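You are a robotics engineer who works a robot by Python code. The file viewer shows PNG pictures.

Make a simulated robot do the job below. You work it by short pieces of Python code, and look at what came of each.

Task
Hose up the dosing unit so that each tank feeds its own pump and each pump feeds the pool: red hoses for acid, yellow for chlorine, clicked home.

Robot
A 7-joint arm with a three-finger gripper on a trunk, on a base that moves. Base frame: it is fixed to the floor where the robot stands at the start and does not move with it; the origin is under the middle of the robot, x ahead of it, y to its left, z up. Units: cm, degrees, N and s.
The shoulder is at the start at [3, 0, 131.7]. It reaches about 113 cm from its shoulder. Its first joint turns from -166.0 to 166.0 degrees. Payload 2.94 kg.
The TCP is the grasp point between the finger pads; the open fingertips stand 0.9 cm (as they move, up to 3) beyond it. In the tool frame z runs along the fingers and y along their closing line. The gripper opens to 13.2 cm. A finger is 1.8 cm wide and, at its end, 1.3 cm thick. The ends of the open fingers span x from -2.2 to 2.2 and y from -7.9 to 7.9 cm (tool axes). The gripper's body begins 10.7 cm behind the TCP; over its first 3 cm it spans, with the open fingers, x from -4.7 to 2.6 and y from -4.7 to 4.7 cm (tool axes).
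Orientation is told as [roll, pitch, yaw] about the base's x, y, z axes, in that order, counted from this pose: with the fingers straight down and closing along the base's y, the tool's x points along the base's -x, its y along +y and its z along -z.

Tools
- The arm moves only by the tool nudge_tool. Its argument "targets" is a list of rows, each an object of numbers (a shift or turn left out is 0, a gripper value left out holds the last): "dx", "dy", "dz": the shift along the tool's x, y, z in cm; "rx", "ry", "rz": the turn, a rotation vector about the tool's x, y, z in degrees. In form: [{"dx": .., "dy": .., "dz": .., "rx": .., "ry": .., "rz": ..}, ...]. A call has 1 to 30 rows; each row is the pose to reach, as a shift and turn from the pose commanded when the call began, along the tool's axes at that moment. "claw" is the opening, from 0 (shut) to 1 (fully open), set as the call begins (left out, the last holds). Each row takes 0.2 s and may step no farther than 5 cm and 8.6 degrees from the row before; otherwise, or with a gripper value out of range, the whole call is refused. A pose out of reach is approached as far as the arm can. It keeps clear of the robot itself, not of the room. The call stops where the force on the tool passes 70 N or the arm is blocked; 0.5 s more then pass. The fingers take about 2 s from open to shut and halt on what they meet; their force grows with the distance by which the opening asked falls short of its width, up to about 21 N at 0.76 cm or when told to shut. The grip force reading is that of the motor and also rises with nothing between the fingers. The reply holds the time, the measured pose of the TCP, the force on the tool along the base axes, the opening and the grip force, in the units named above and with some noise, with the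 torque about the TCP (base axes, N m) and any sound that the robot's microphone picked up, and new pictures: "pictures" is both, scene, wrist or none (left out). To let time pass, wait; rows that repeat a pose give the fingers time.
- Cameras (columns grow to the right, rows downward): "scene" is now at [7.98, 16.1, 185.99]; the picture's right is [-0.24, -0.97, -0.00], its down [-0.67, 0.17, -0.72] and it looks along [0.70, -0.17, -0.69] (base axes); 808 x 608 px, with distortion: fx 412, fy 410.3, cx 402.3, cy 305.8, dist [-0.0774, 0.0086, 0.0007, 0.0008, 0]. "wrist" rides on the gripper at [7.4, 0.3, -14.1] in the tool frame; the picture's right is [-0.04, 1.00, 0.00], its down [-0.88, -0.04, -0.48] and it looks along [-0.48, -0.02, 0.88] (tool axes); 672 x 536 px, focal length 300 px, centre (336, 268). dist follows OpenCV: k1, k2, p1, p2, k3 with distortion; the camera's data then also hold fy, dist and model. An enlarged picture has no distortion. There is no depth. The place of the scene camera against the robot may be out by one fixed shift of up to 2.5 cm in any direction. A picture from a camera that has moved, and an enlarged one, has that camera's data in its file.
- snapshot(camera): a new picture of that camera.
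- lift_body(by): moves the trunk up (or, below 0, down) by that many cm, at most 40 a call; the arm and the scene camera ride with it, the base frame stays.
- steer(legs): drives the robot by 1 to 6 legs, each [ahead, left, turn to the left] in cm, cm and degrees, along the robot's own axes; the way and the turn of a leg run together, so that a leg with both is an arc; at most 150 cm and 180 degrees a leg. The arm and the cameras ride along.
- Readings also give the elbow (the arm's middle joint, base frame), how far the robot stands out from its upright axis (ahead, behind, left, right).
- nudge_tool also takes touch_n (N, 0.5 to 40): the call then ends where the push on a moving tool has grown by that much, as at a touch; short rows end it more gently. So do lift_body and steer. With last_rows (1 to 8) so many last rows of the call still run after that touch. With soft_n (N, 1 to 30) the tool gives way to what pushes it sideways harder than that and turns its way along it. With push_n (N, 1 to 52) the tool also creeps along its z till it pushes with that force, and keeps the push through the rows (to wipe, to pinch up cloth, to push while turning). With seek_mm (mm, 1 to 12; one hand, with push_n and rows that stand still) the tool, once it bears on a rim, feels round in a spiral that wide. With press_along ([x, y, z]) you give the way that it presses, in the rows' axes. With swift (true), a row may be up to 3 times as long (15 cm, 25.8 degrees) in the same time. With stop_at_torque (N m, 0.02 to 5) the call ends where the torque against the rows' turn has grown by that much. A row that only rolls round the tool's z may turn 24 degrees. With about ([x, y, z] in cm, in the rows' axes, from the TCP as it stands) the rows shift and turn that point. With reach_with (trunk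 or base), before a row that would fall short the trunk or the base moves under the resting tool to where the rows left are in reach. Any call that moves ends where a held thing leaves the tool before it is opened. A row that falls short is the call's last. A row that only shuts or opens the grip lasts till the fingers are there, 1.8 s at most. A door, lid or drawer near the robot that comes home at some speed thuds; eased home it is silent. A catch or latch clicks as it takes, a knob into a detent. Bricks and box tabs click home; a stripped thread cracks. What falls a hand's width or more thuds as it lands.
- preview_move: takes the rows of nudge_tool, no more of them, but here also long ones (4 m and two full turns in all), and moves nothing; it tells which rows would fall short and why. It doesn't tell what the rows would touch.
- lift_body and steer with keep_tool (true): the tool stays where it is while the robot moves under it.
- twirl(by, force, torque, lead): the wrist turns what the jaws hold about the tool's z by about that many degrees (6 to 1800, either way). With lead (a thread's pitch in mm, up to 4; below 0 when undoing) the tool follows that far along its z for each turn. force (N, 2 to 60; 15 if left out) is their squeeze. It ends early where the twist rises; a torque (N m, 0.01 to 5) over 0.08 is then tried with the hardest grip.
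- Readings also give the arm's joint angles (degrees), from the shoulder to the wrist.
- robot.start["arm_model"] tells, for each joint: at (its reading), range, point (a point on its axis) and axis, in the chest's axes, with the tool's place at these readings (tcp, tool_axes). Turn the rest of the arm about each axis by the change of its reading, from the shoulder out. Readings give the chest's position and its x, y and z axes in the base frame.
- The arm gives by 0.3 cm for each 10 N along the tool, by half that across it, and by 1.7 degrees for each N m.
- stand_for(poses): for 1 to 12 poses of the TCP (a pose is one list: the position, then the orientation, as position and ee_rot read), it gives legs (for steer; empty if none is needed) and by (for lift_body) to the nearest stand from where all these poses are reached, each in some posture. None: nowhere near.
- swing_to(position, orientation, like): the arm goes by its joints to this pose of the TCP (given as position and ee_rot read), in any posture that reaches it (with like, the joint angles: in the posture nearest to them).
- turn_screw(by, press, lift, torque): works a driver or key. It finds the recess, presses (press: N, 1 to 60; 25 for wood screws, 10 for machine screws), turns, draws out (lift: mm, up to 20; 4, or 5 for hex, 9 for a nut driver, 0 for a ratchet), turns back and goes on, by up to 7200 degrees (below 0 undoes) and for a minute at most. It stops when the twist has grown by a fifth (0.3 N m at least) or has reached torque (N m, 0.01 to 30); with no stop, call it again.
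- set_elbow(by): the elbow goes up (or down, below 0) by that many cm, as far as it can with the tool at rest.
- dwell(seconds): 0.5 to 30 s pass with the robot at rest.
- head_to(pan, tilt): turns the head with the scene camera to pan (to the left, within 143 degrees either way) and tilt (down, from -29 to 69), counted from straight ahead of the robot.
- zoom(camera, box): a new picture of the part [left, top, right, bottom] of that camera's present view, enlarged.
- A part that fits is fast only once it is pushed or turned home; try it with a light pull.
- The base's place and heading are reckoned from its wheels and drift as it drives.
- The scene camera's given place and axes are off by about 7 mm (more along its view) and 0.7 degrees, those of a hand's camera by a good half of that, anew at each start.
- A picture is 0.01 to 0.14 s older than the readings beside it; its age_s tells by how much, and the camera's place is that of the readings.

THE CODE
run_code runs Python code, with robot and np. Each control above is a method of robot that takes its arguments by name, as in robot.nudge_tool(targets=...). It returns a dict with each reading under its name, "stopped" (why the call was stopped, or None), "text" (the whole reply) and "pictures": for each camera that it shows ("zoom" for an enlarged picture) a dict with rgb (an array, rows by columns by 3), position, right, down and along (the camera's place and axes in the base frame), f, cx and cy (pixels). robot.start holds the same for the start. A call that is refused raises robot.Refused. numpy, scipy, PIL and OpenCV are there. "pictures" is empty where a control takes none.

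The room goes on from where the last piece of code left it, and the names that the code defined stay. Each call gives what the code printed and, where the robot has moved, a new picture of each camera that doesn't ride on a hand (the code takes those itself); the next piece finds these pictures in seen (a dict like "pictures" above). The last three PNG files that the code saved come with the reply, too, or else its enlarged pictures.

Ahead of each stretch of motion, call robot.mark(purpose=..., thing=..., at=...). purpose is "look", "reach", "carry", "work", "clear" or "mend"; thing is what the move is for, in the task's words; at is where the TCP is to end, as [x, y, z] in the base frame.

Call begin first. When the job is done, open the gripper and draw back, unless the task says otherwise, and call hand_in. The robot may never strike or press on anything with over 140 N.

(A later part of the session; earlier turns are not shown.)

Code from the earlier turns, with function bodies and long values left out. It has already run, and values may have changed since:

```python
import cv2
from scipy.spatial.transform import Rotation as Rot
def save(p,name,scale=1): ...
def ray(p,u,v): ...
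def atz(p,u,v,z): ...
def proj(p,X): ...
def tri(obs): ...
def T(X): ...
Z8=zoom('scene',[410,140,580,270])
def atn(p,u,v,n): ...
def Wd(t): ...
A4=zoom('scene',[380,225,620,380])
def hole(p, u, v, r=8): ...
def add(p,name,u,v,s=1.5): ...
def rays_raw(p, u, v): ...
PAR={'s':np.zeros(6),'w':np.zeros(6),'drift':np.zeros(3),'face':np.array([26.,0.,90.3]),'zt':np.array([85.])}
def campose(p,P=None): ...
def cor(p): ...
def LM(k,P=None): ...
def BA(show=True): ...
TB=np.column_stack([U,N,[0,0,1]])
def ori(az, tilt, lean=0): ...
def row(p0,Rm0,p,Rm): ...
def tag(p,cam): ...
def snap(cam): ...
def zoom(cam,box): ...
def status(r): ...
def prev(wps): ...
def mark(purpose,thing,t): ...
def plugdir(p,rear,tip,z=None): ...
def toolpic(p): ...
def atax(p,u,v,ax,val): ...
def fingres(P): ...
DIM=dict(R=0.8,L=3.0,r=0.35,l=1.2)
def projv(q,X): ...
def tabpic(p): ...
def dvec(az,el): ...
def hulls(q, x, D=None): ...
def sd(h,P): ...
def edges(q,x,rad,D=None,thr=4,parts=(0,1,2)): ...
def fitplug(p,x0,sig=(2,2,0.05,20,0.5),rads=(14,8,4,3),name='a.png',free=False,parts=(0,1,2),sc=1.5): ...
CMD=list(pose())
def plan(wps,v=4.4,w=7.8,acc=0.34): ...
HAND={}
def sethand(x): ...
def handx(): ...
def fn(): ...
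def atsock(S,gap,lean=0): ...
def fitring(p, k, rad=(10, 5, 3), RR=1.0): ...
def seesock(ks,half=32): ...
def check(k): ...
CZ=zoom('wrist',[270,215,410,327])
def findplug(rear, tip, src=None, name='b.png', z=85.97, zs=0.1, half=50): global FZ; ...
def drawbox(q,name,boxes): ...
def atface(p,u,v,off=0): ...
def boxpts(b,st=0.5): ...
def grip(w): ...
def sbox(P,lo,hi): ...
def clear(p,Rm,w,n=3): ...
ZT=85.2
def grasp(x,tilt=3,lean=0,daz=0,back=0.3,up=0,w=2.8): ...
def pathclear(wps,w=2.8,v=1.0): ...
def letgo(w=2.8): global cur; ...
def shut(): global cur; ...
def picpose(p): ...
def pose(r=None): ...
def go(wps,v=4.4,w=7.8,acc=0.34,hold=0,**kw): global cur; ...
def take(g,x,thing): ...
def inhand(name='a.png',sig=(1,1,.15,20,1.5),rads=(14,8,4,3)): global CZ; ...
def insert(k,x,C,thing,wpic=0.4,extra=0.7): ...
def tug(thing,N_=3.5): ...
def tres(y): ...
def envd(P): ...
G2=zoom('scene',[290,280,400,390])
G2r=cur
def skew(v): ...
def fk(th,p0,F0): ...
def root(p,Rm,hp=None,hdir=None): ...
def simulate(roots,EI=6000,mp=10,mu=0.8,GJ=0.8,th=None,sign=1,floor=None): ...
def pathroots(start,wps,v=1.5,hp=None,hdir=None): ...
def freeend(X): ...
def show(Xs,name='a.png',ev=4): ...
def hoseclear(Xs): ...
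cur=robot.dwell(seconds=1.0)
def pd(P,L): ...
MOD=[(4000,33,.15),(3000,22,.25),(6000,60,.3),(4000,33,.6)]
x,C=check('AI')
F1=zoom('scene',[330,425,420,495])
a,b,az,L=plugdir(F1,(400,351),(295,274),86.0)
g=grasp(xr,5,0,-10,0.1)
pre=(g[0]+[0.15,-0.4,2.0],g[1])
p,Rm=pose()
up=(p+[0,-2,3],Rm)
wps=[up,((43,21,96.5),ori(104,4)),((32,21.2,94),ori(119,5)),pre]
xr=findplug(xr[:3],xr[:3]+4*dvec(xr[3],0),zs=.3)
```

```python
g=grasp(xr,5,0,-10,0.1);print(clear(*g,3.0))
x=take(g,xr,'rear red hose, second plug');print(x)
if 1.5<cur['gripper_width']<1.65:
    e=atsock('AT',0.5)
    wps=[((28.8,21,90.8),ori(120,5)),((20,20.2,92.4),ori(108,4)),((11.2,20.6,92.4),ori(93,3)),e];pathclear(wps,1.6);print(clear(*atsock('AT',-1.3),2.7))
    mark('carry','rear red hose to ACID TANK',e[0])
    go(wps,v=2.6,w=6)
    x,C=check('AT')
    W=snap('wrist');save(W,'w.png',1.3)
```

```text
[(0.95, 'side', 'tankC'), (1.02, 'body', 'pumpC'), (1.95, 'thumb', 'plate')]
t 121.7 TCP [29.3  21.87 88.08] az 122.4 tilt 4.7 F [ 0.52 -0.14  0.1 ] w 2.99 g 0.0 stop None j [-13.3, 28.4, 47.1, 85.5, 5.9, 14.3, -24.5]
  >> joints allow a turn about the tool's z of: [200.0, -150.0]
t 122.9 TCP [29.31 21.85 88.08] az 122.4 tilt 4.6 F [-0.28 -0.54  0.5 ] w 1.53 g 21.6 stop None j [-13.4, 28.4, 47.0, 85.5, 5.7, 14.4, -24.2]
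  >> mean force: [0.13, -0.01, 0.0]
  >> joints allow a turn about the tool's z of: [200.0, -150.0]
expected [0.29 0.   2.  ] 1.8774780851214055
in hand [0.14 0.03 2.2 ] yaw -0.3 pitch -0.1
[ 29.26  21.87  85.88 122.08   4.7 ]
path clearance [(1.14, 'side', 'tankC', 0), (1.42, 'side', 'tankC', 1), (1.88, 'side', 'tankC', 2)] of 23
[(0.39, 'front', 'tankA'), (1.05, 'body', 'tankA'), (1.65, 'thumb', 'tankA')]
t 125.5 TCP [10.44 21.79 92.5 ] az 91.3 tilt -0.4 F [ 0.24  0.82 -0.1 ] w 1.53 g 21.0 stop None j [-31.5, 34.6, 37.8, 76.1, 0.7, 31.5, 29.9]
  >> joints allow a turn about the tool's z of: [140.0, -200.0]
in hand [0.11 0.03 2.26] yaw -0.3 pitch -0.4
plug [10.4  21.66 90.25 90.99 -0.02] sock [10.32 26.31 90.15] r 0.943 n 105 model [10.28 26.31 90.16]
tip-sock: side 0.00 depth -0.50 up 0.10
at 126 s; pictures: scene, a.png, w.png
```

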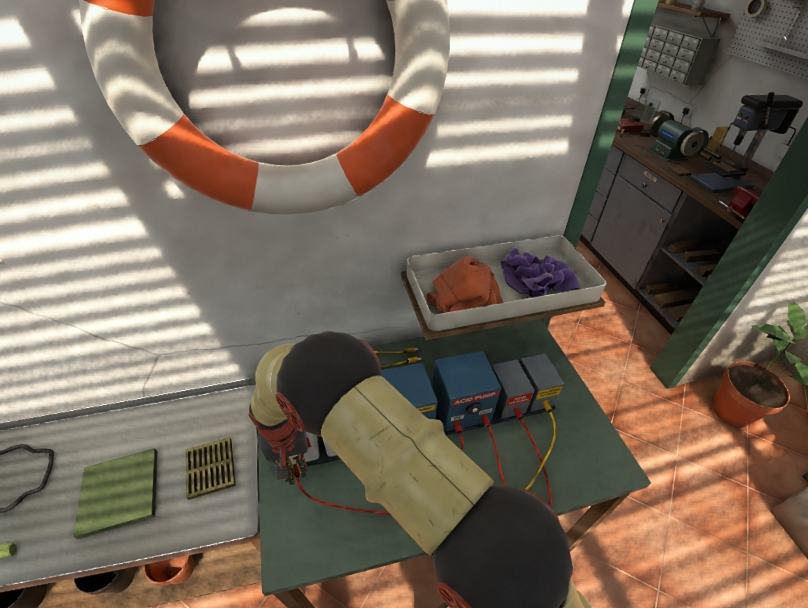

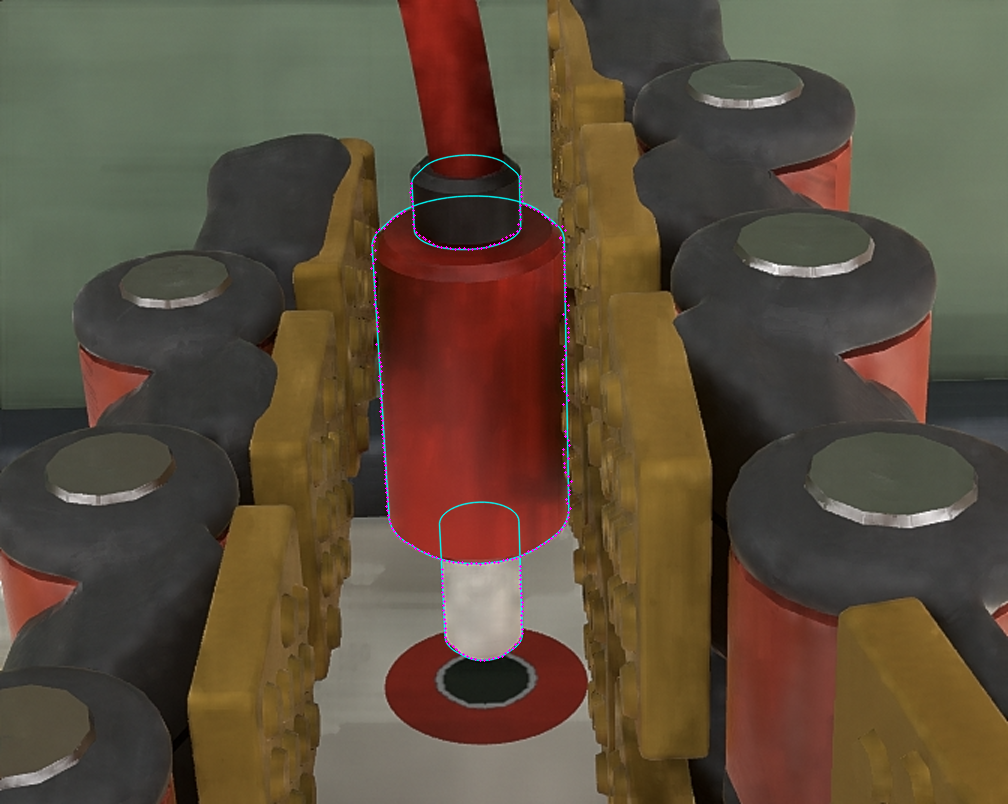

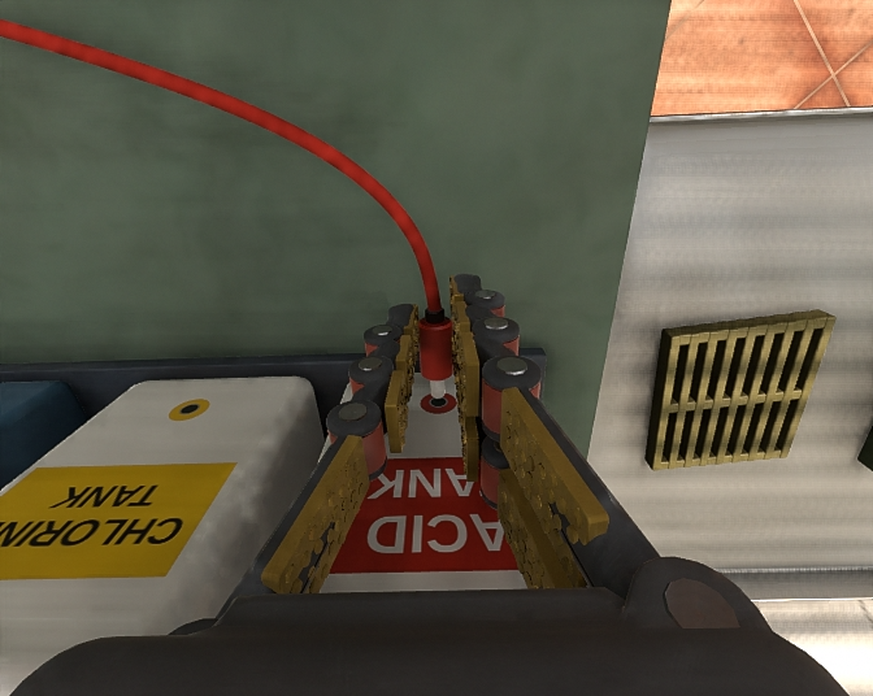

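```python
def insert(k,x,C,thing,wpic=0.4,extra=0.7,dt=0):
    Rm=pose()[1];tip=x[:3]+(DIM['L']+DIM['l'])*dvec(x[3],x[4]);n=fn()
    uv,C,r,cnt=fitring(CZ,k,RR=0.95);r0=0.952 if k[0]=='C' else 0.944
    o=tabpic(CZ)['position'];C=o+(C-o)*r0/r;zc=wpic*C[2]+(1-wpic)*LM(k)[2];Cb=o+(C-o)*(zc-o[2])/(C[2]-o[2])
    d=Cb-tip;gap=d@n;lat=d-gap*n;print('gap',gap,'corr',lat,'zpic',C[2])
    Q=Rot.from_rotvec(dvec(PAR['face'][1],0)*np.radians(dt)).as_matrix()
    end=CMD[0]+lat+n*(gap+1.3+extra)
    mark('work',thing,end)
    go([(CMD[0]+lat+n*max(gap-0.12,0.02),CMD[1]),(end,Q@CMD[1])],v=0.26,acc=1,touch_n=22)
    save(zoom('wrist',[270,215,410,327]),'a.png')
    return 'snap' in cur['text']
if insert('AT',x,C,'rear red hose into ACID TANK',dt=0.9): tug('light pull on the red plug in ACID TANK',2.5)
```

```text
gap 0.4969747271101986 corr [-0.  -0.  -0.1] zpic 90.12775731666241
t 127.8 TCP [10.45 23.73 92.4 ] az 91.6 tilt -0.4 F [ -2.49 -16.09   3.  ] w 1.53 g 20.9 stop None j [-30.6, 37.3, 36.3, 73.0, 0.2, 33.5, 29.2]
  >> joints allow a turn about the tool's z of: [140.0, -200.0]
  >> heard: snap
t 129.4 TCP [10.36 23.66 92.35] az 91.4 tilt 0.6 F [ 1.34  3.49 -1.6 ] w 1.53 g 20.8 stop None j [-31.0, 36.2, 37.1, 74.2, -0.6, 31.8, 30.4]
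  >> joints allow a turn about the tool's z of: [140.0, -200.0]
moved -0.07035764685479994
at 129 s; pictures: scene, a.png, b.png
```

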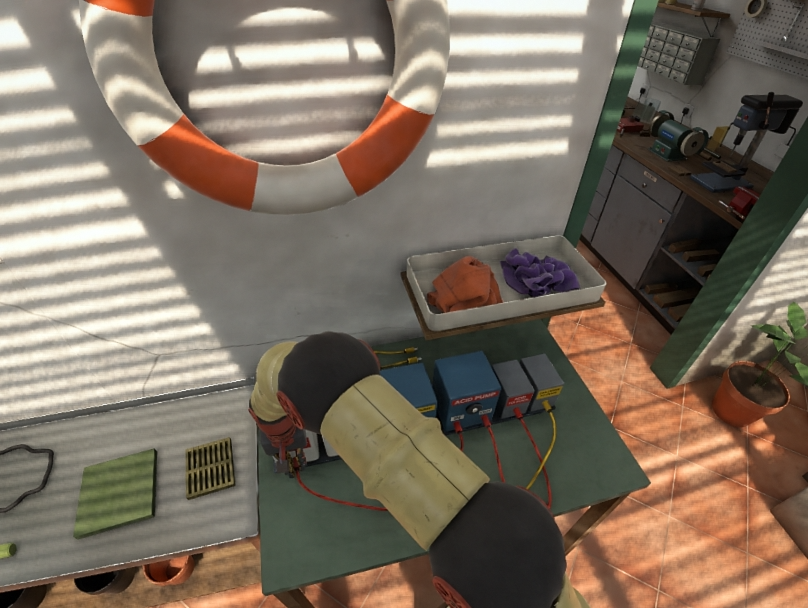

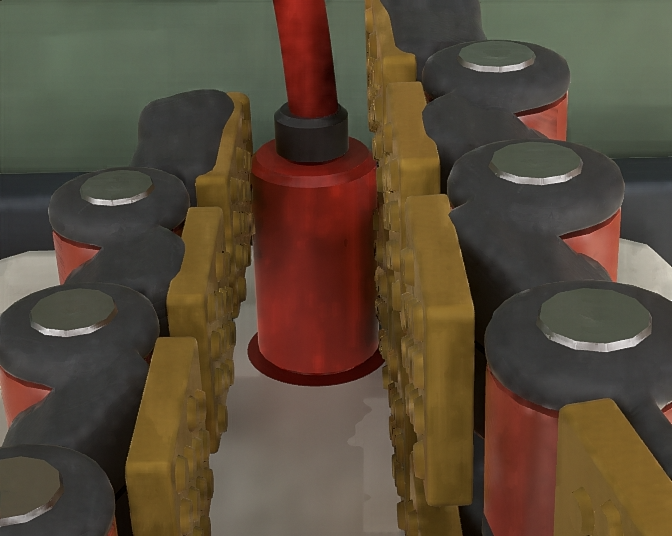

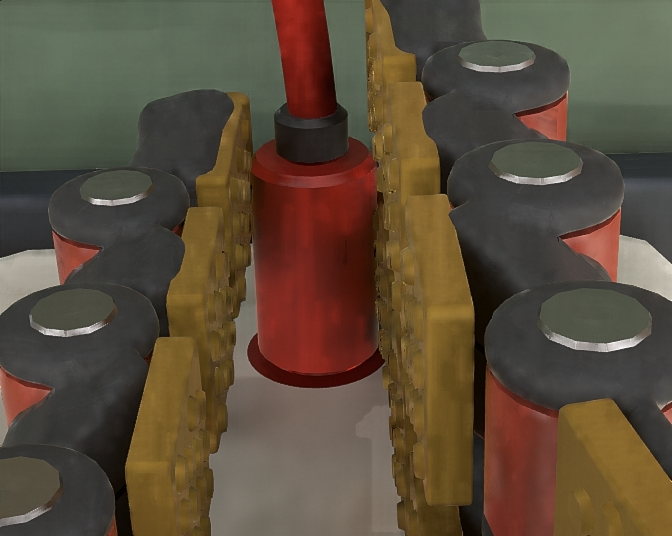

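```python
AM=robot.start['arm_model']
def armfk(j,r=None):
    r=r or cur;M=np.eye(4);pts=[]
    for i in range(7):
        p=np.array(AM['point'][i]);pts.append((M@np.r_[p,1])[:3]);A=np.eye(4);A[:3,:3]=Rot.from_rotvec(np.array(AM['axis'][i])*np.radians(j[i]-AM['at'][i])).as_matrix();A[:3,3]=p-A[:3,:3]@p;M=M@A
    pts.append((M@np.r_[AM['tcp'],1])[:3]);Cx=np.array(r['chest axes']).T
    return np.array([T(np.array(r['chest position'])+Cx@p) for p in pts]),TB.T@Cx@M[:3,:3]@np.array(AM['tool_axes']).T
P,_=armfk(G2r['joint angles'],G2r);print(P,G2['tp'])
q=tabpic(G2);im=q['rgb'].copy()
for s_,r_ in ((0,4.5),(10,4.5),(20,5.5),(30,5.5),(41.5,7)):
    c=P[5]+(P[3]-P[5])/np.linalg.norm(P[3]-P[5])*s_;uv=projv(q,c);cv2.circle(im,tuple(int(a) for a in uv),int(r_*q['f']/((c-q['position'])@q['along'])),(0,255,255),1);cv2.circle(im,tuple(int(a) for a in uv),2,(0,255,255),1)
save(im,'a.png',1.3)
print('tub front-left rim',tri([(tabpic(Z8),405,416),(tabpic(A4),163,343)]),'rear-left',tri([(tabpic(Z8),131,304),(tabpic(A4),85,159)]),'foot',tri([(tabpic(Z8),392,487),(tabpic(A4),158,395)]))
print([LM(k) for k in ('sh1','sh2')])
```

```text
[[ 42.35 -29.46 113.91]
 [ 42.27 -29.39 131.71]
 [ 37.56  -9.39 140.53]
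 [ 32.41  12.65 138.3 ]
 [ 29.43  25.44 133.9 ]
 [ 24.32  47.57 117.41]
 [ 24.85  47.51 110.43]
 [ 26.36  47.34  90.7 ]] [26.46 47.68 90.33]
tub front-left rim (array([ 47.79,  39.7 , 120.44]), [0.012848508650857005, 0.012848508650835033]) rear-left (array([ 47.49,  62.48, 120.43]), [0.12526986589474, 0.12526986589474676]) foot (array([ 47.68,  39.69, 114.89]), [0.09085834133791192, 0.09085834133791201])
[array([ 46.03,  38.66, 114.43]), array([ 45.97,  64.52, 114.  ])]
at 129 s; pictures: a.png
```

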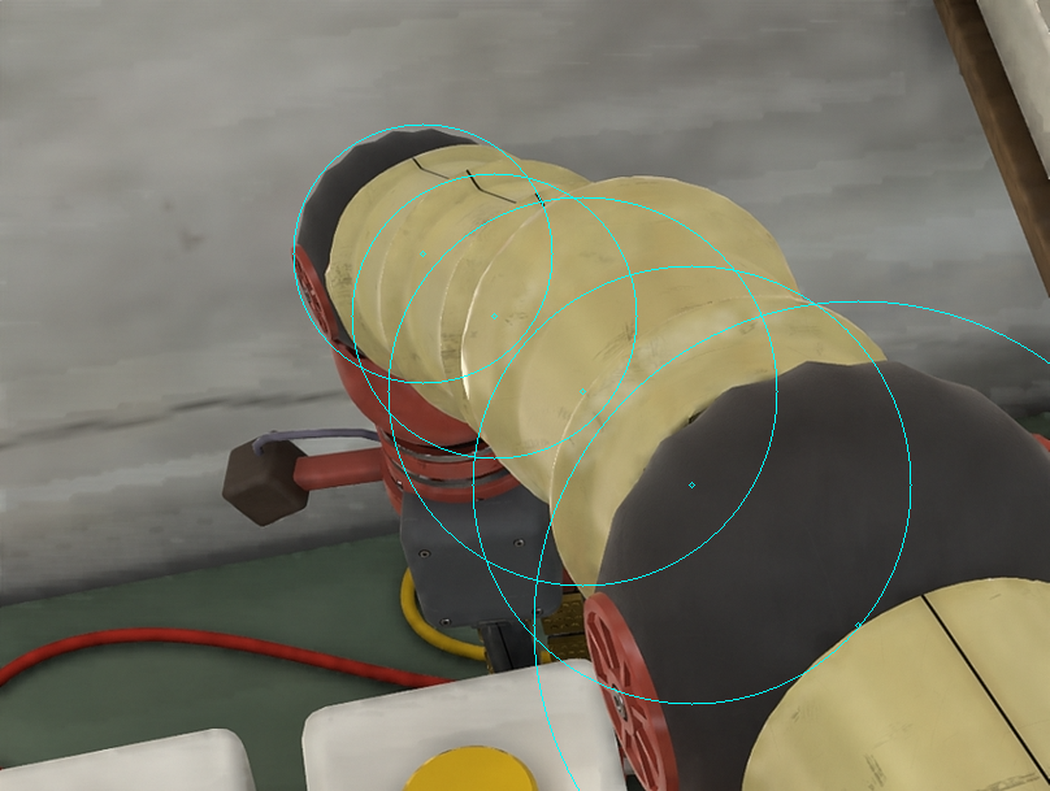

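```python
xb=np.array([46.15,54.05,86.1,-0.5,2.])
g=grasp(xb,13,0,0,0.15,up=0.08);pre=(g[0]-g[1][:,2]*2.3,g[1]);print(g[0],clear(*g,2.6))
p,Rm=pose();up=(p+[0,-2,3],Rm)
wps=[up,((14,21.5,105),ori(70,3)),((26,33,110),ori(32,8)),((39,50,108),ori(3,12)),((42.6,54,100),g[1]),pre];pathclear(wps,v=2);prev(wps+[g,(g[0]+[0,1,0],g[1]),(g[0]+[0,2,0],g[1])])
```

```text
[45.76 54.05 88.45] [(0.93, 'wrist', 'shelf'), (4.39, 'body', 'wall'), (4.48, 'wrist', 'wall')]
path clearance [(0.9, 'wrist', 'shelf', 42), (0.91, 'wrist', 'shelf', 43), (0.95, 'side', 'shelf', 40)] of 44
would fall short: row 9 (row 9: the arm is stretched; short by 0.5 cm and 0.0 degrees; the last pose is in reach with the trunk moved by -5.0 cm; with reach_with the robot looks for a place from which the rows are in reach)
at 129 s; pictures: scene
```

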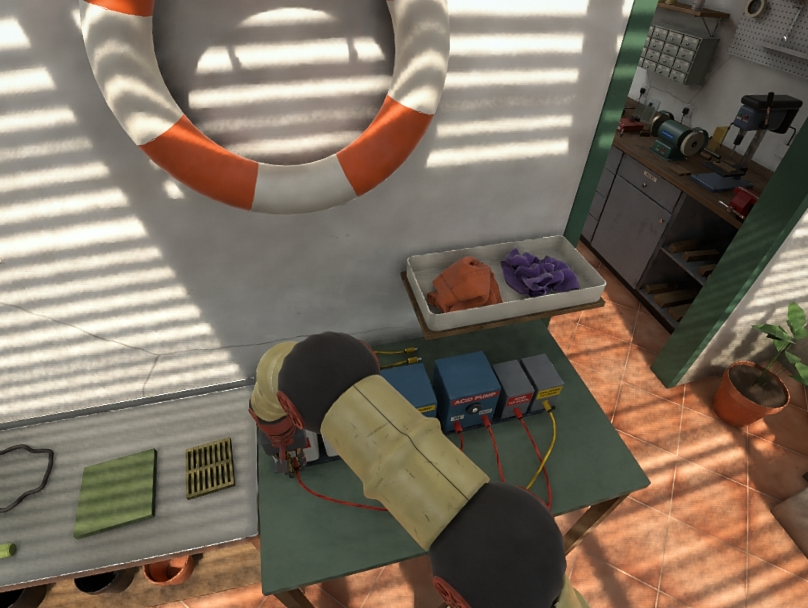

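```python
g=grasp(xb,13.5,0,0,0.15,up=0.08);pre=(g[0]-g[1][:,2]*2.3+[-0.5,0,0],g[1])
wps=[up,((14,21.5,105),ori(70,3)),((25,33,110),ori(32,8)),((35.5,50,108),ori(3,13)),((40.5,54,99.5),g[1]),pre];pathclear(wps,v=2)
mark('clear','red plug in ACID TANK',up[0]);letgo(2.7)
mark('reach','rear yellow hose, first plug',pre[0])
go(wps,v=4,acc=0.25)
xb=findplug(xb[:3],xb[:3]+4*dvec(xb[3],0),zs=.3)
save(zoom('scene',[330,230,480,370]),'c.png');print(cur['trunk travel left (down, up)'],armfk(cur['joint angles'])[0][3:])
```

```text
path clearance [(1.64, 'wrist', 'shelf', 43), (1.76, 'front', 'tankA', 0), (1.78, 'front', 'tankA', 9)] of 44
t 130.7 TCP [10.43 23.36 92.34] az 91.5 tilt 0.7 F [ 0.78  0.54 -0.4 ] w 2.65 g 0.1 stop None j [-31.1, 35.9, 37.2, 74.5, -0.7, 31.6, 30.6]
  >> mean force: [1.11, 0.56, -0.49]
  >> joints allow a turn about the tool's z of: [140.0, -200.0]
t 135.8 TCP [44.36 53.87 90.63] az -0.8 tilt 13.4 F [-0.26 -0.68 -0.2 ] w 2.65 g 0.0 stop None j [-2.7, 78.5, 10.6, 27.8, -14.8, 64.5, 100.4]
  >> joints allow a turn about the tool's z of: [70.0, -270.0]
plug [46.12 53.95 86.1  -0.76  1.37]
[-38.1, 15.9] [[ 40.01  14.91 132.15]
 [ 39.28  28.55 129.81]
 [ 37.99  53.48 116.99]
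 [ 39.62  53.46 110.18]
 [ 44.25  53.41  90.94]]
at 136 s; pictures: scene, b.png, c.png
```

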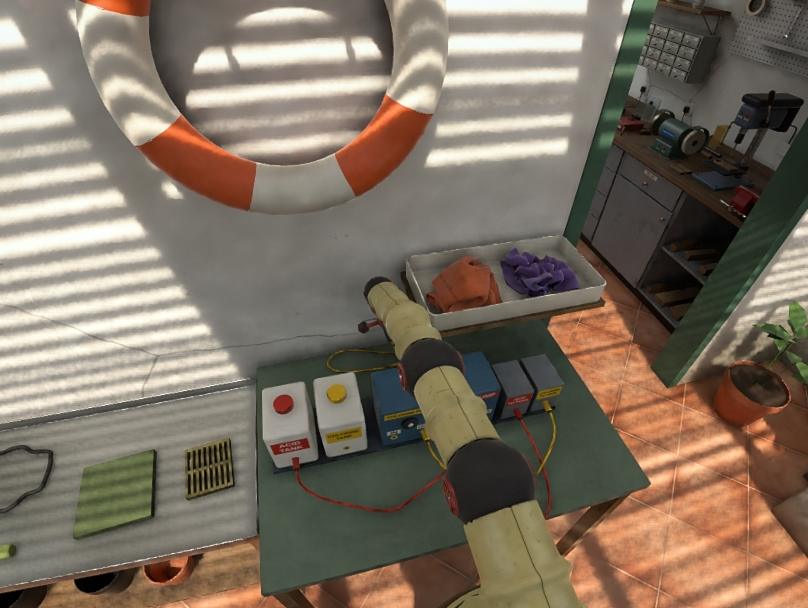

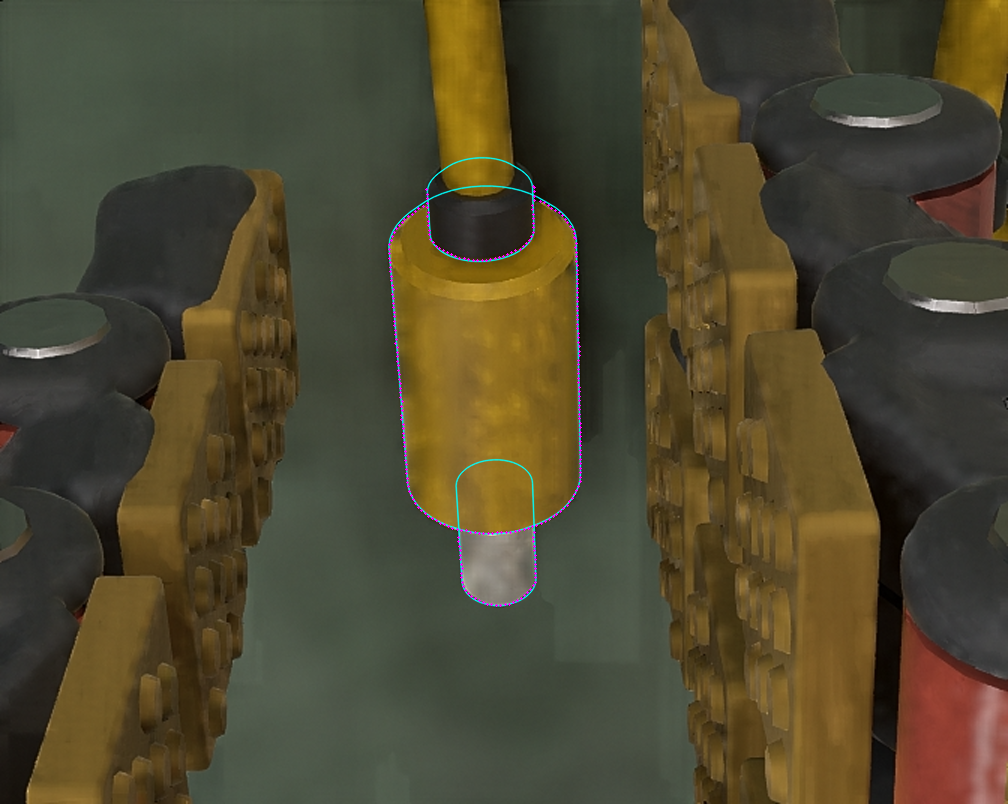

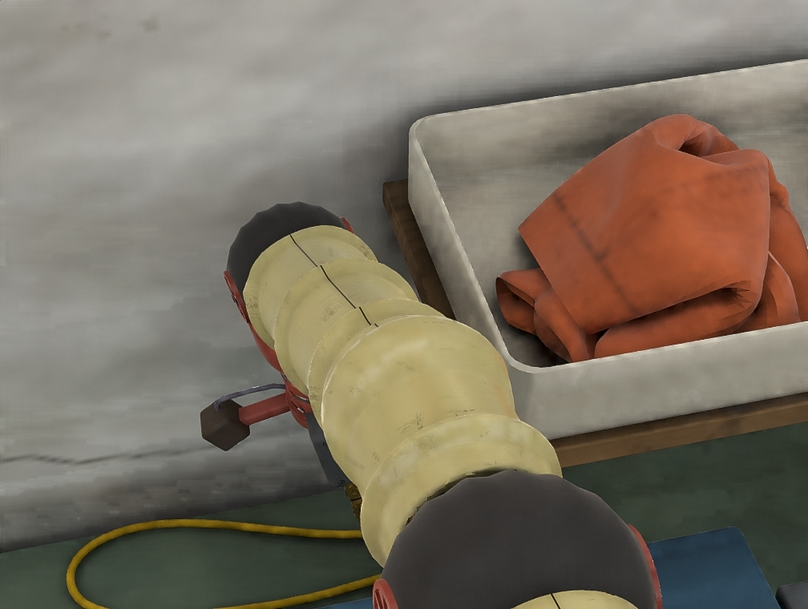

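```python
g=grasp(xb,12.5,0,0,0.2,up=-0.15);print(g[0],clear(*g,2.6))
mark('reach','rear yellow hose, first plug',g[0])
go([(g[0]+[-0.15,0,0.9],g[1]),g],v=0.45,w=2,acc=0.25,touch_n=2.5);print(TB.T@np.array(cur['ft_torque']))
xb=findplug(xb[:3],xb[:3]+4*dvec(xb[3],0),zs=.3)
p,Rm=pose();pr=Rm.T@(xb[:3]-p);print(pr)
if pr[2]<2.5 and -0.15<pr[0]<0.6:
    shut();pr[1]=0;d=Rm.T@dvec(xb[3],xb[4]);d[1]=0;HAND.update(p=pr,d=d/np.linalg.norm(d));x=inhand()
```

```text
[45.81 53.95 88.21] [(0.8, 'wrist', 'shelf'), (4.47, 'body', 'wall'), (4.56, 'wrist', 'wall')]
t 138.1 TCP [46.02 54.31 88.28] az -0.8 tilt 12.5 F [0.04 0.72 2.4 ] w 2.65 g 0.1 stop None j [-1.3, 83.9, 7.7, 23.9, -13.6, 65.3, 98.3]
  >> joints allow a turn about the tool's z of: [70.0, -270.0]
[ 0.04  0.05 -0.03]
plug [46.19 53.92 86.01 -0.69  1.5 ]
[ 0.33 -0.38  2.26]
t 139.0 TCP [46.16 54.29 88.18] az -0.9 tilt 12.5 F [0.74 0.32 1.8 ] w 1.56 g 21.0 stop None j [-1.3, 83.9, 7.7, 24.0, -13.7, 65.2, 98.4]
  >> mean force: [0.59, 0.13, 2.3]
  >> joints allow a turn about the tool's z of: [70.0, -270.0]
in hand [0.23 0.02 2.27] yaw 0.8 pitch 10.5
at 139 s; pictures: scene, b.png, a.png
```

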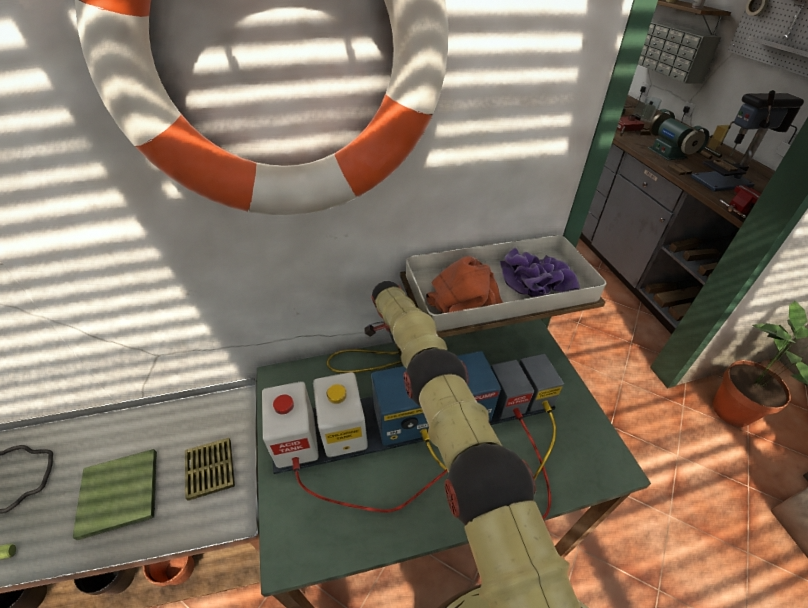

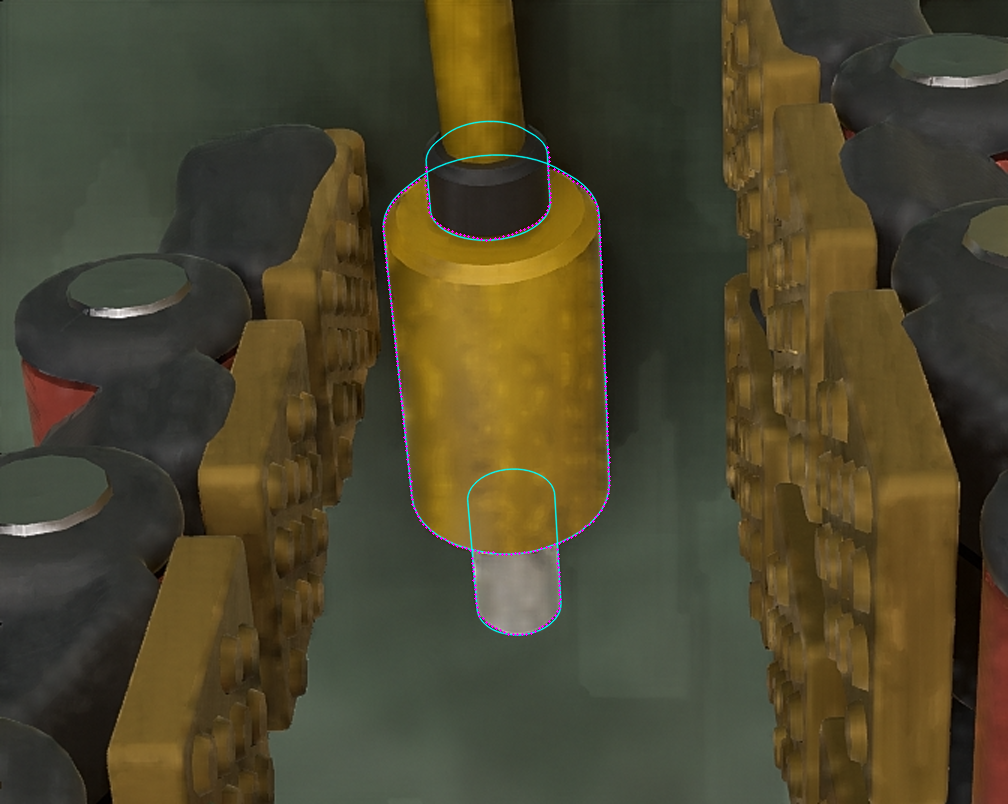

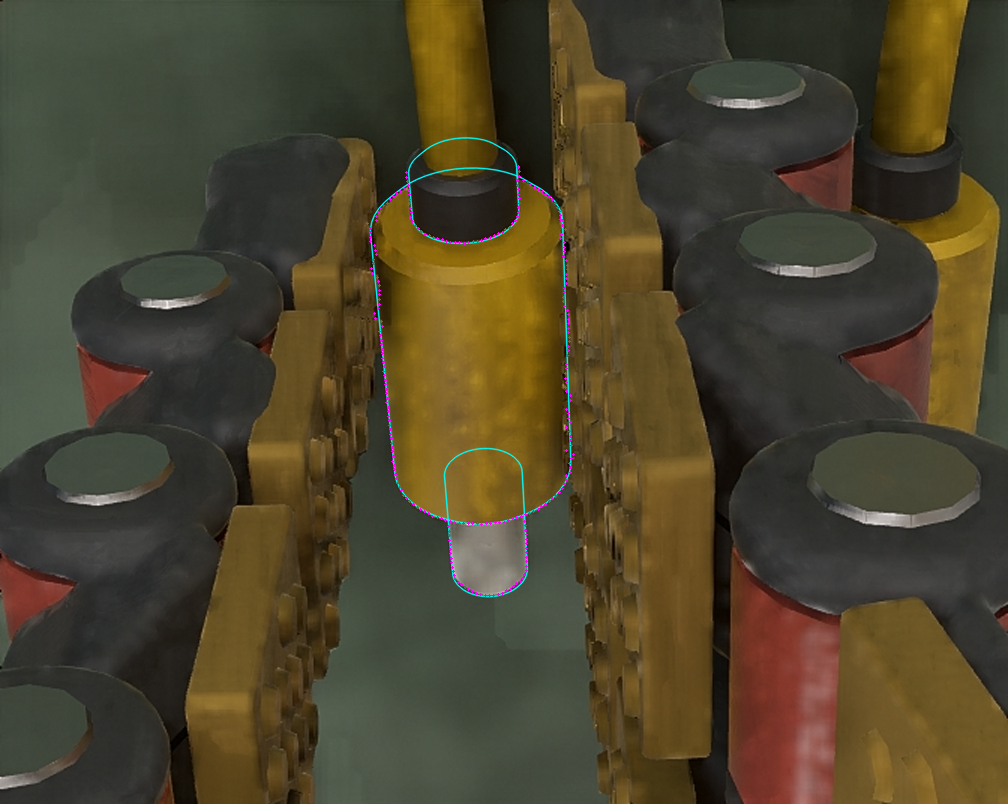

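```python
S=snap('scene')
red=np.array([T(atz(cor(S),*uv,z)) for uv,z in [((297,470),90),((298,483),89.5),((310,497),88.5),((340,506),87.5),((380,511),86.8),((400,508),86.8),((420,492),87.5),((443,475),88.5)]]);print(red)
def floor(X): return ZT+np.clip(1.8-0.8*np.maximum(pd(X[:,:2],red[:,:2])-1.3,0),0,2)-1e3*(X[:,1]<-0.3)
CMD[:]=pose()
lift=[((41,53.5,99),ori(0,12.5,1)),((33,48.5,116),ori(0,11,10)),((36,46,138),ori(0,10,15)),((34,43.5,156),ori(0,12,22))]
cross=[((32.5,37,162.5),ori(5,14,24)),((31,25,162.5),ori(15,12,14)),((31,19.5,154),ori(20,10.5,4)),((31,19.5,142),ori(22,10.5,0))]
e=atsock('CI',0.5);print(clear(*atsock('CI',-1.3),2.7))
lay=[((31,17.5,134),ori(26,10.5)),((30.5,15,122),ori(44,10.5)),((32,16,110),ori(70,10.5)),((35,19,101),ori(88,10.5)),((35.8,20.8,95),ori(91,10.5)),e]
pathclear(lift+cross+lay,1.6,2);prev(lift+cross+lay)
rc=pathroots(pose(),lift+cross,2.5);rc+=rc[-1:]*4;ra=pathroots(cross[-1],lay+[atsock('CI',-1.3)],1.2)
for m in MOD[::-1]:
    Xs,th2=simulate(rc+ra,*m,floor=floor);print(m,'hang',freeend(Xs[len(rc)]),'end',freeend(Xs[-1]),'bend',Xs[-1][11],hoseclear(Xs[2:-8]))
show(Xs,ev=4)
```

```text
[[10.37 23.34 90.  ]
 [10.34 20.19 89.5 ]
 [12.81 16.58 88.5 ]
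 [19.52 13.32 87.5 ]
 [28.62 10.35 86.8 ]
 [33.41  9.98 86.8 ]
 [38.96 12.39 87.5 ]
 [45.47 14.83 88.5 ]]
[(0.34, 'front', 'pumpC'), (1.57, 'thumb', 'headC'), (1.67, 'thumb', 'pumpC')]
path clearance [(0.87, 'wrist', 'shelf', 0), (1.3, 'wrist', 'shelf', 1), (1.94, 'wrist', 'shelf', 2)] of 89
every row is in reach
(4000, 33, 0.6) hang [ 23.45  20.02  91.9  148.92 -88.28] end [ 23.22  16.04  86.53 125.53 -11.22] bend [39.69 -2.1  84.37] [(0.2, 'wall', 0), (4.0, 'capC', 33), (4.4, 'tankC', 38), (6.0, 'plate', 84)]
(6000, 60, 0.3) hang [  23.03   18.93   92.32 -178.84  -88.12] end [ 23.51  16.81  86.49 128.42 -11.3 ] bend [39.98 -1.85 84.33] [(-0.2, 'wall', 4), (4.3, 'capC', 33), (5.1, 'tankC', 21), (6.0, 'plate', 87)]
(3000, 22, 0.25) hang [ 23.72  20.71  91.2  146.43 -88.56] end [ 24.75  23.18  86.1  101.93  -2.87] bend [30.23 -1.2  85.05] [(-0.6, 'plate', 72), (-0.6, 'tankC', 86), (-0.1, 'wall', 5), (3.4, 'capC', 33)]
(4000, 33, 0.15) hang [ 23.45  20.02  91.9  148.92 -88.28] end [ 25.62  22.94  86.11 105.47  -3.51] bend [31.79 -1.41 85.09] [(-0.6, 'plate', 74), (-0.4, 'wall', 2), (-0.3, 'tankC', 83), (4.0, 'capC', 33)]
at 139 s; pictures: scene, a.png
```

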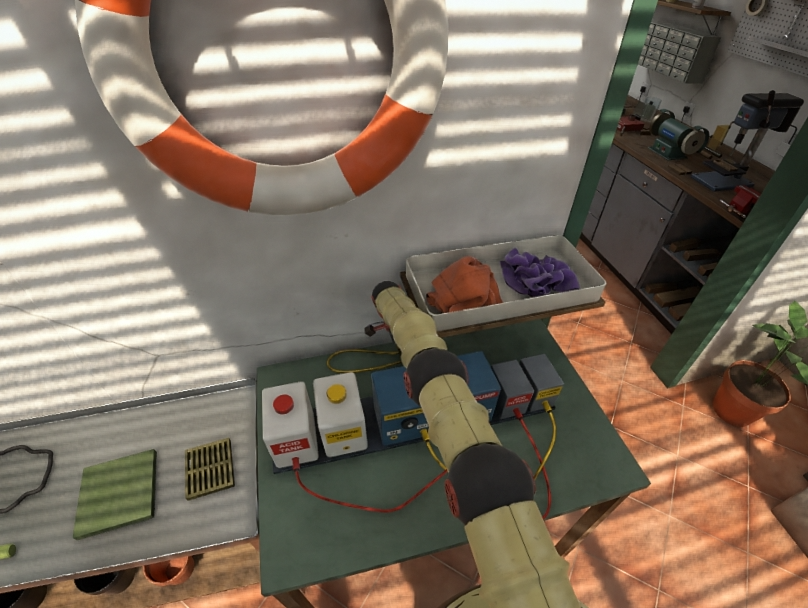

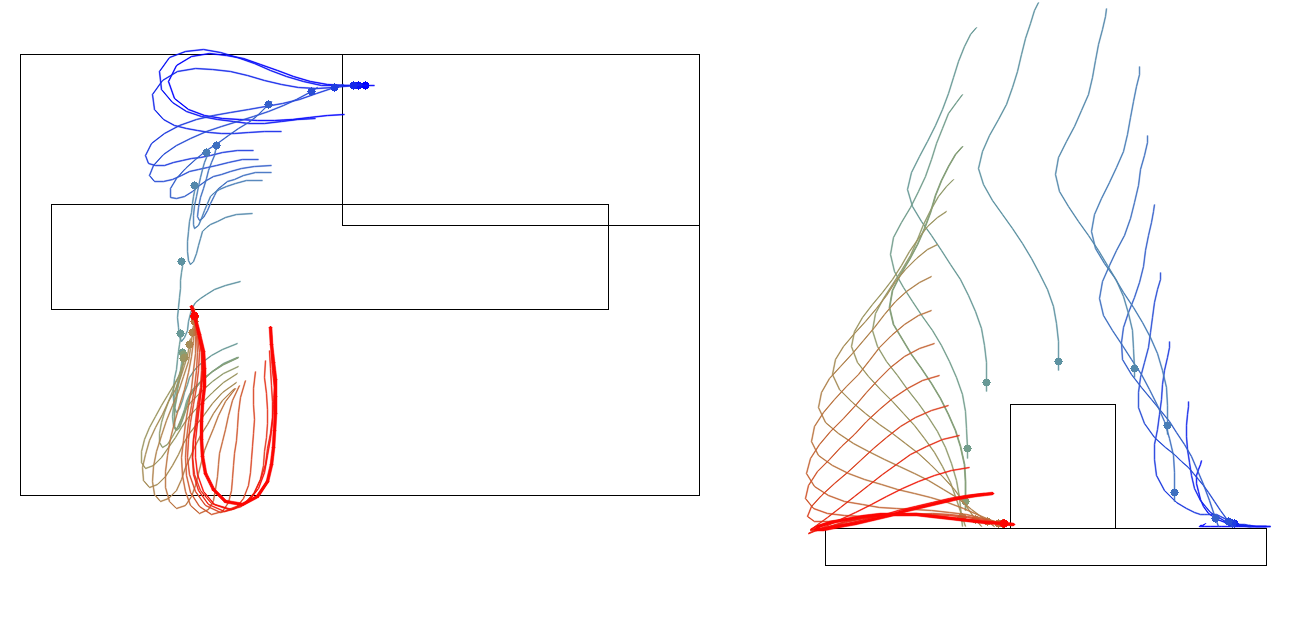

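```python
lift=[((41,53.3,99),ori(0,12.5,1)),((33,48.5,116),ori(0,11,10)),((36,46,138),ori(0,10,15)),((35,44.5,148),ori(0,11,19))]
mark('carry','rear yellow hose over the unit to chlorine pump IN',lift[-1][0])
go(lift,v=2.9,w=6,acc=0.2)
W=snap('wrist');H1=zoom('scene',[250,170,480,420]);save(W,'w.png',1.3);save(H1,'a.png',1.3)
```

```text
t 145.5 TCP [ 35.16  43.74 148.04] az -3.5 tilt 10.4 F [-0.48  0.36  0.  ] w 1.56 g 20.8 stop None j [-10.6, 21.6, 12.1, 55.6, -14.8, 74.3, 104.5]
  >> joints allow a turn about the tool's z of: [60.0, -270.0]
at 146 s; pictures: scene, w.png, a.png
```

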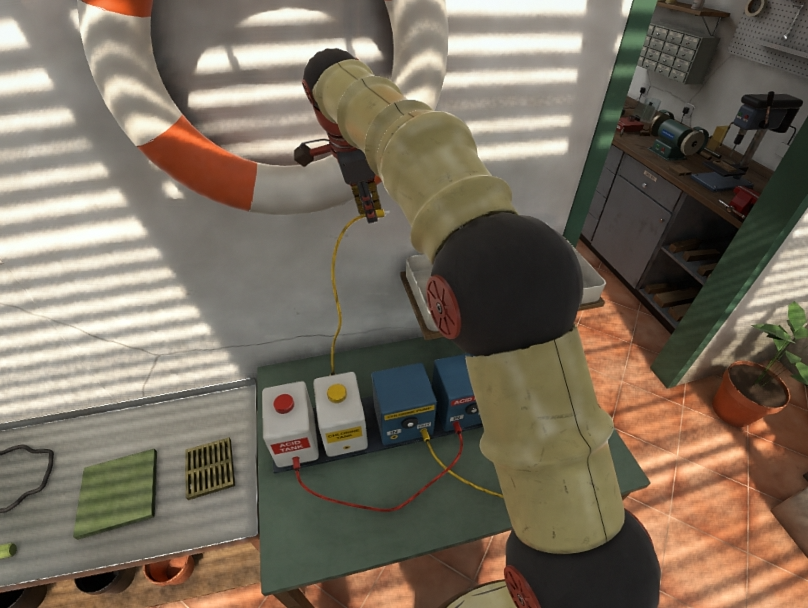

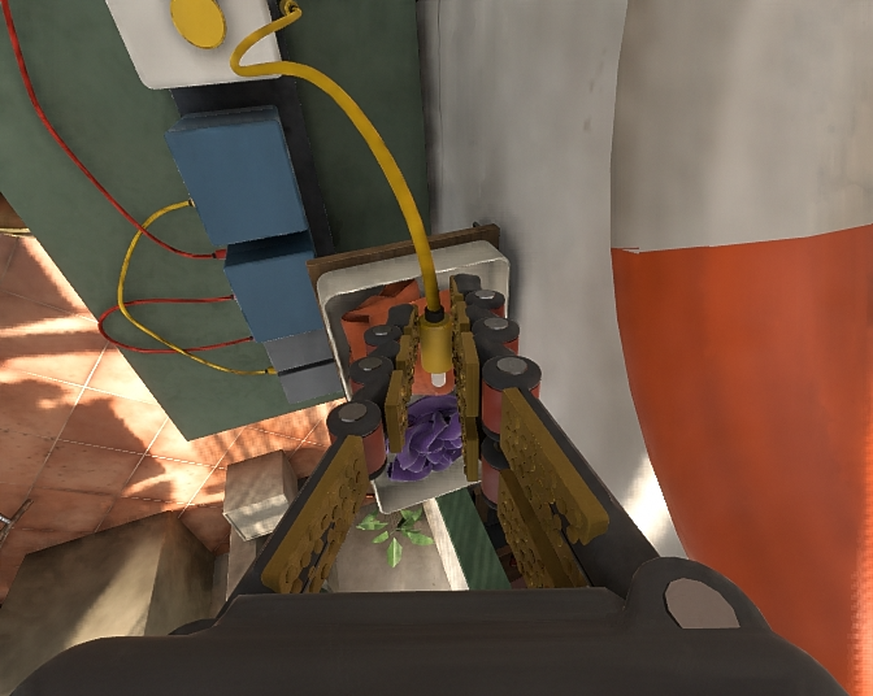

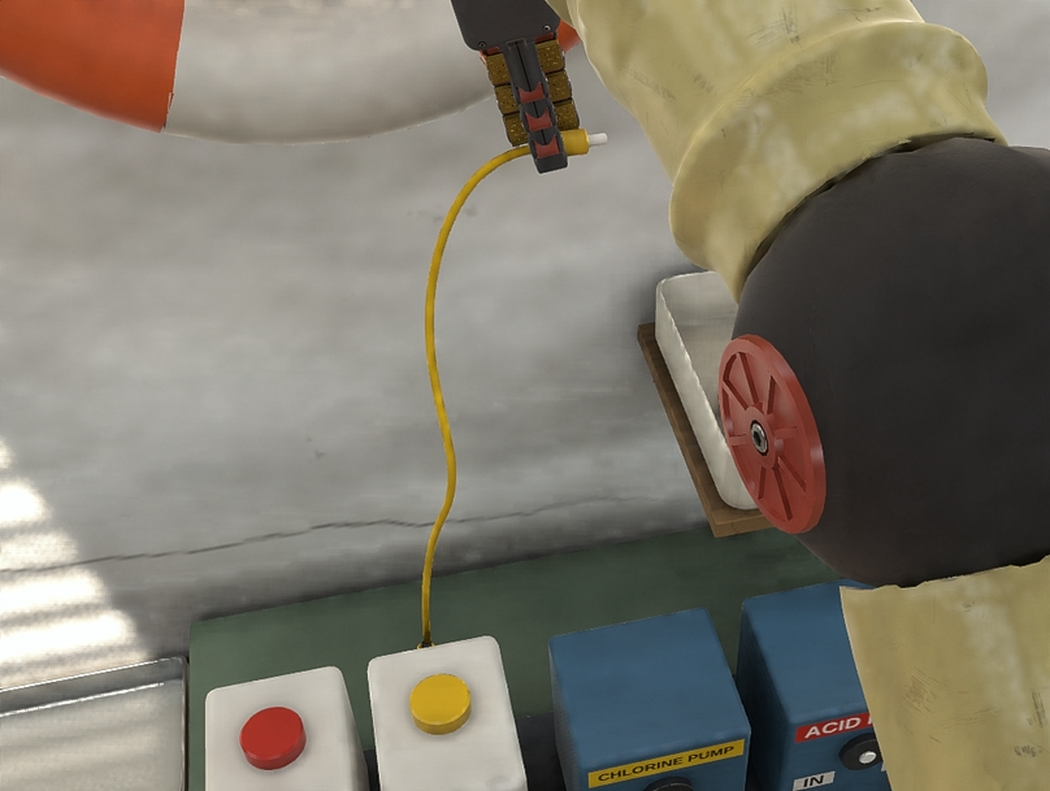

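```python
Xf,err=tri([(tabpic(W),291/1.3,9/1.3),(tabpic(H1),427/1.3,645/1.3)]);print(Xf,err)
hang=pose()[0][2]-Xf[2]+4.2;print(hang);zc=max(162.5,107+hang)
if hang<57:
    cross=[((34.5,44,zc-4.5),ori(0,12,23)),((32.5,37,zc),ori(5,14,24)),((30.5,25,zc),ori(15,12,14)),((30,19.3,154),ori(20,10.5,4)),((30,19.3,142),ori(22,10.5,0))]
    pathclear(cross,1.6,2)
    mark('carry','rear yellow hose over the unit to chlorine pump IN',cross[-1][0])
    go(cross,v=2.8,w=6,acc=0.15)
    W=snap('wrist');H1=zoom('scene',[230,250,500,560]);save(W,'w.png',1.3);save(H1,'a.png',1.3)
```

```text
[22.51 43.89 98.9 ] [0.07196052999351667, 0.0719605299935131]
53.33982127140936
path clearance [(5.22, 'rear', 'ring', 1), (5.35, 'rear', 'ring', 2), (5.41, 'rear', 'ring', 0)] of 28
t 151.9 TCP [ 29.9   19.41 141.83] az 21.9 tilt 10.4 F [-0.32  0.24  0.2 ] w 1.56 g 20.9 stop None j [-19.5, -4.4, 20.8, 87.3, -10.7, 75.5, 90.5]
  >> joints allow a turn about the tool's z of: [80.0, -260.0]
at 152 s; pictures: scene, w.png, a.png
```

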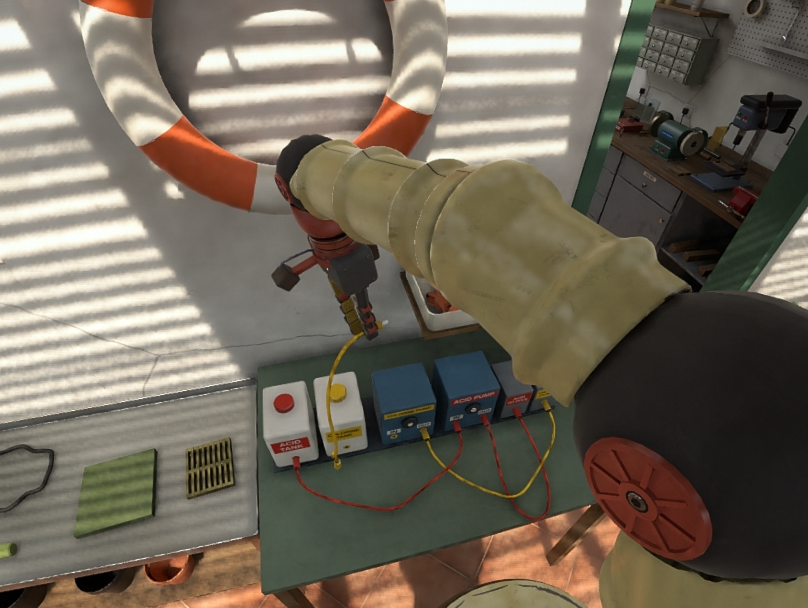

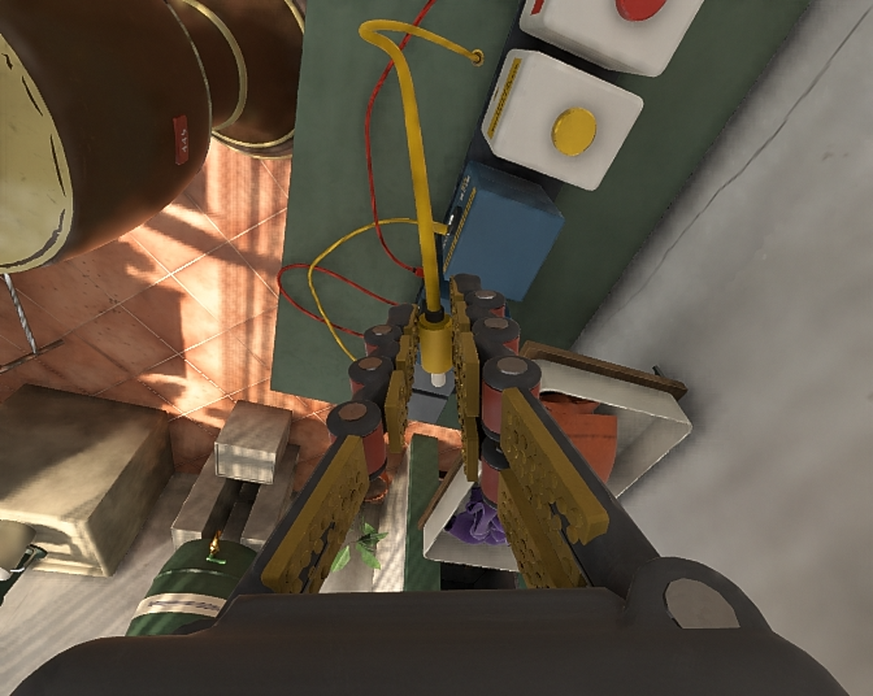

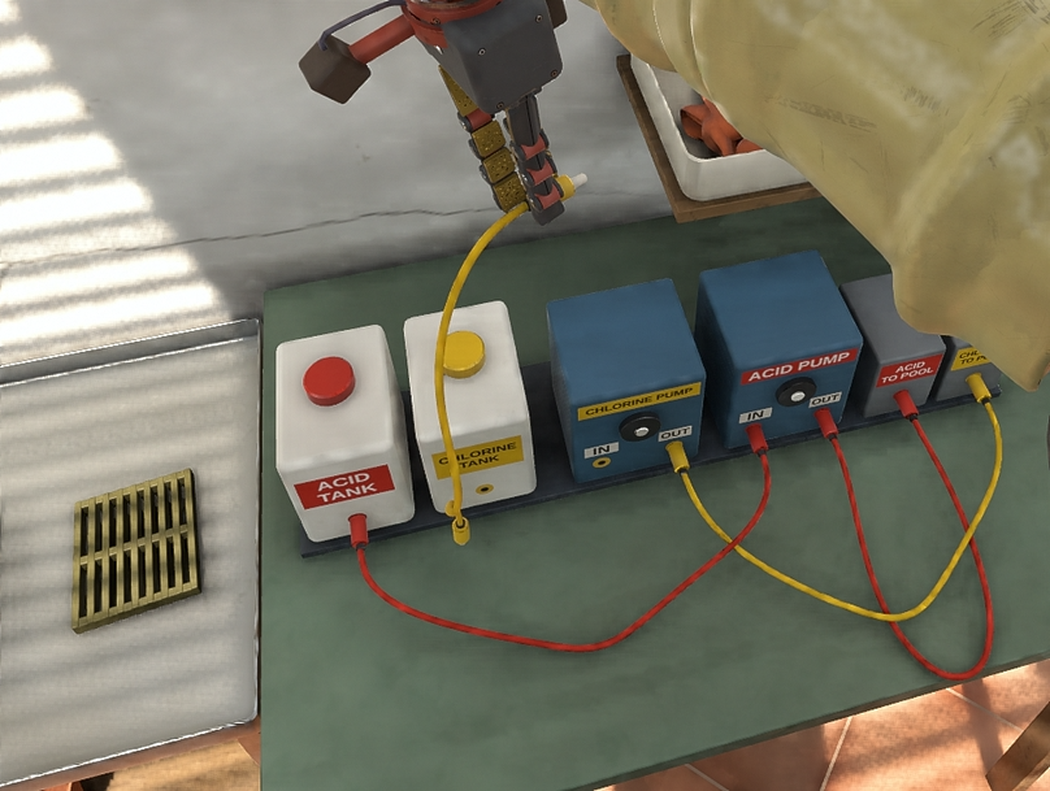

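```python
print(tri([(tabpic(W),477/1.3,57/1.3),(tabpic(H1),460/1.3,524/1.3)]))
x=inhand(None)
e=atsock('CI',0.55);print(clear(*atsock('CI',-1.3),2.7))
lay=[((30,16.5,134),ori(26,10.5)),((30,14.5,122),ori(44,10.5)),((32,15.5,110),ori(70,10.5)),((35,18.5,101),ori(88,10.5)),((35.8,20.5,95),ori(91,10.5)),e]
mark('carry','rear yellow hose to chlorine pump IN',e[0])
go(lay,v=2.6,w=6,acc=0.25)
x,C=check('CI')
W=snap('wrist');save(W,'w.png',1.3)
```

```text
(array([20.41, 22.1 , 92.77]), [0.048680500503315814, 0.0486805005033217])
in hand [0.22 0.02 2.27] yaw 0.2 pitch 10.4
[(0.38, 'front', 'pumpC'), (1.54, 'thumb', 'headC'), (1.67, 'thumb', 'pumpC')]
t 160.1 TCP [35.99 22.1  92.56] az 90.9 tilt 10.2 F [0.42 0.06 0.1 ] w 1.56 g 21.3 stop None j [-7.7, 21.0, 46.5, 94.5, -9.6, 7.7, 16.6]
  >> joints allow a turn about the tool's z of: [160.0, -290.0]
in hand [0.24 0.03 2.28] yaw -0.0 pitch 10.2
plug [35.96 22.28 90.28 90.85  0.01] sock [35.86 26.8  90.22] r 0.946 n 93 model [35.79 26.8  90.16]
tip-sock: side 0.04 depth -0.37 up 0.06
at 160 s; pictures: scene, a.png, w.png
```

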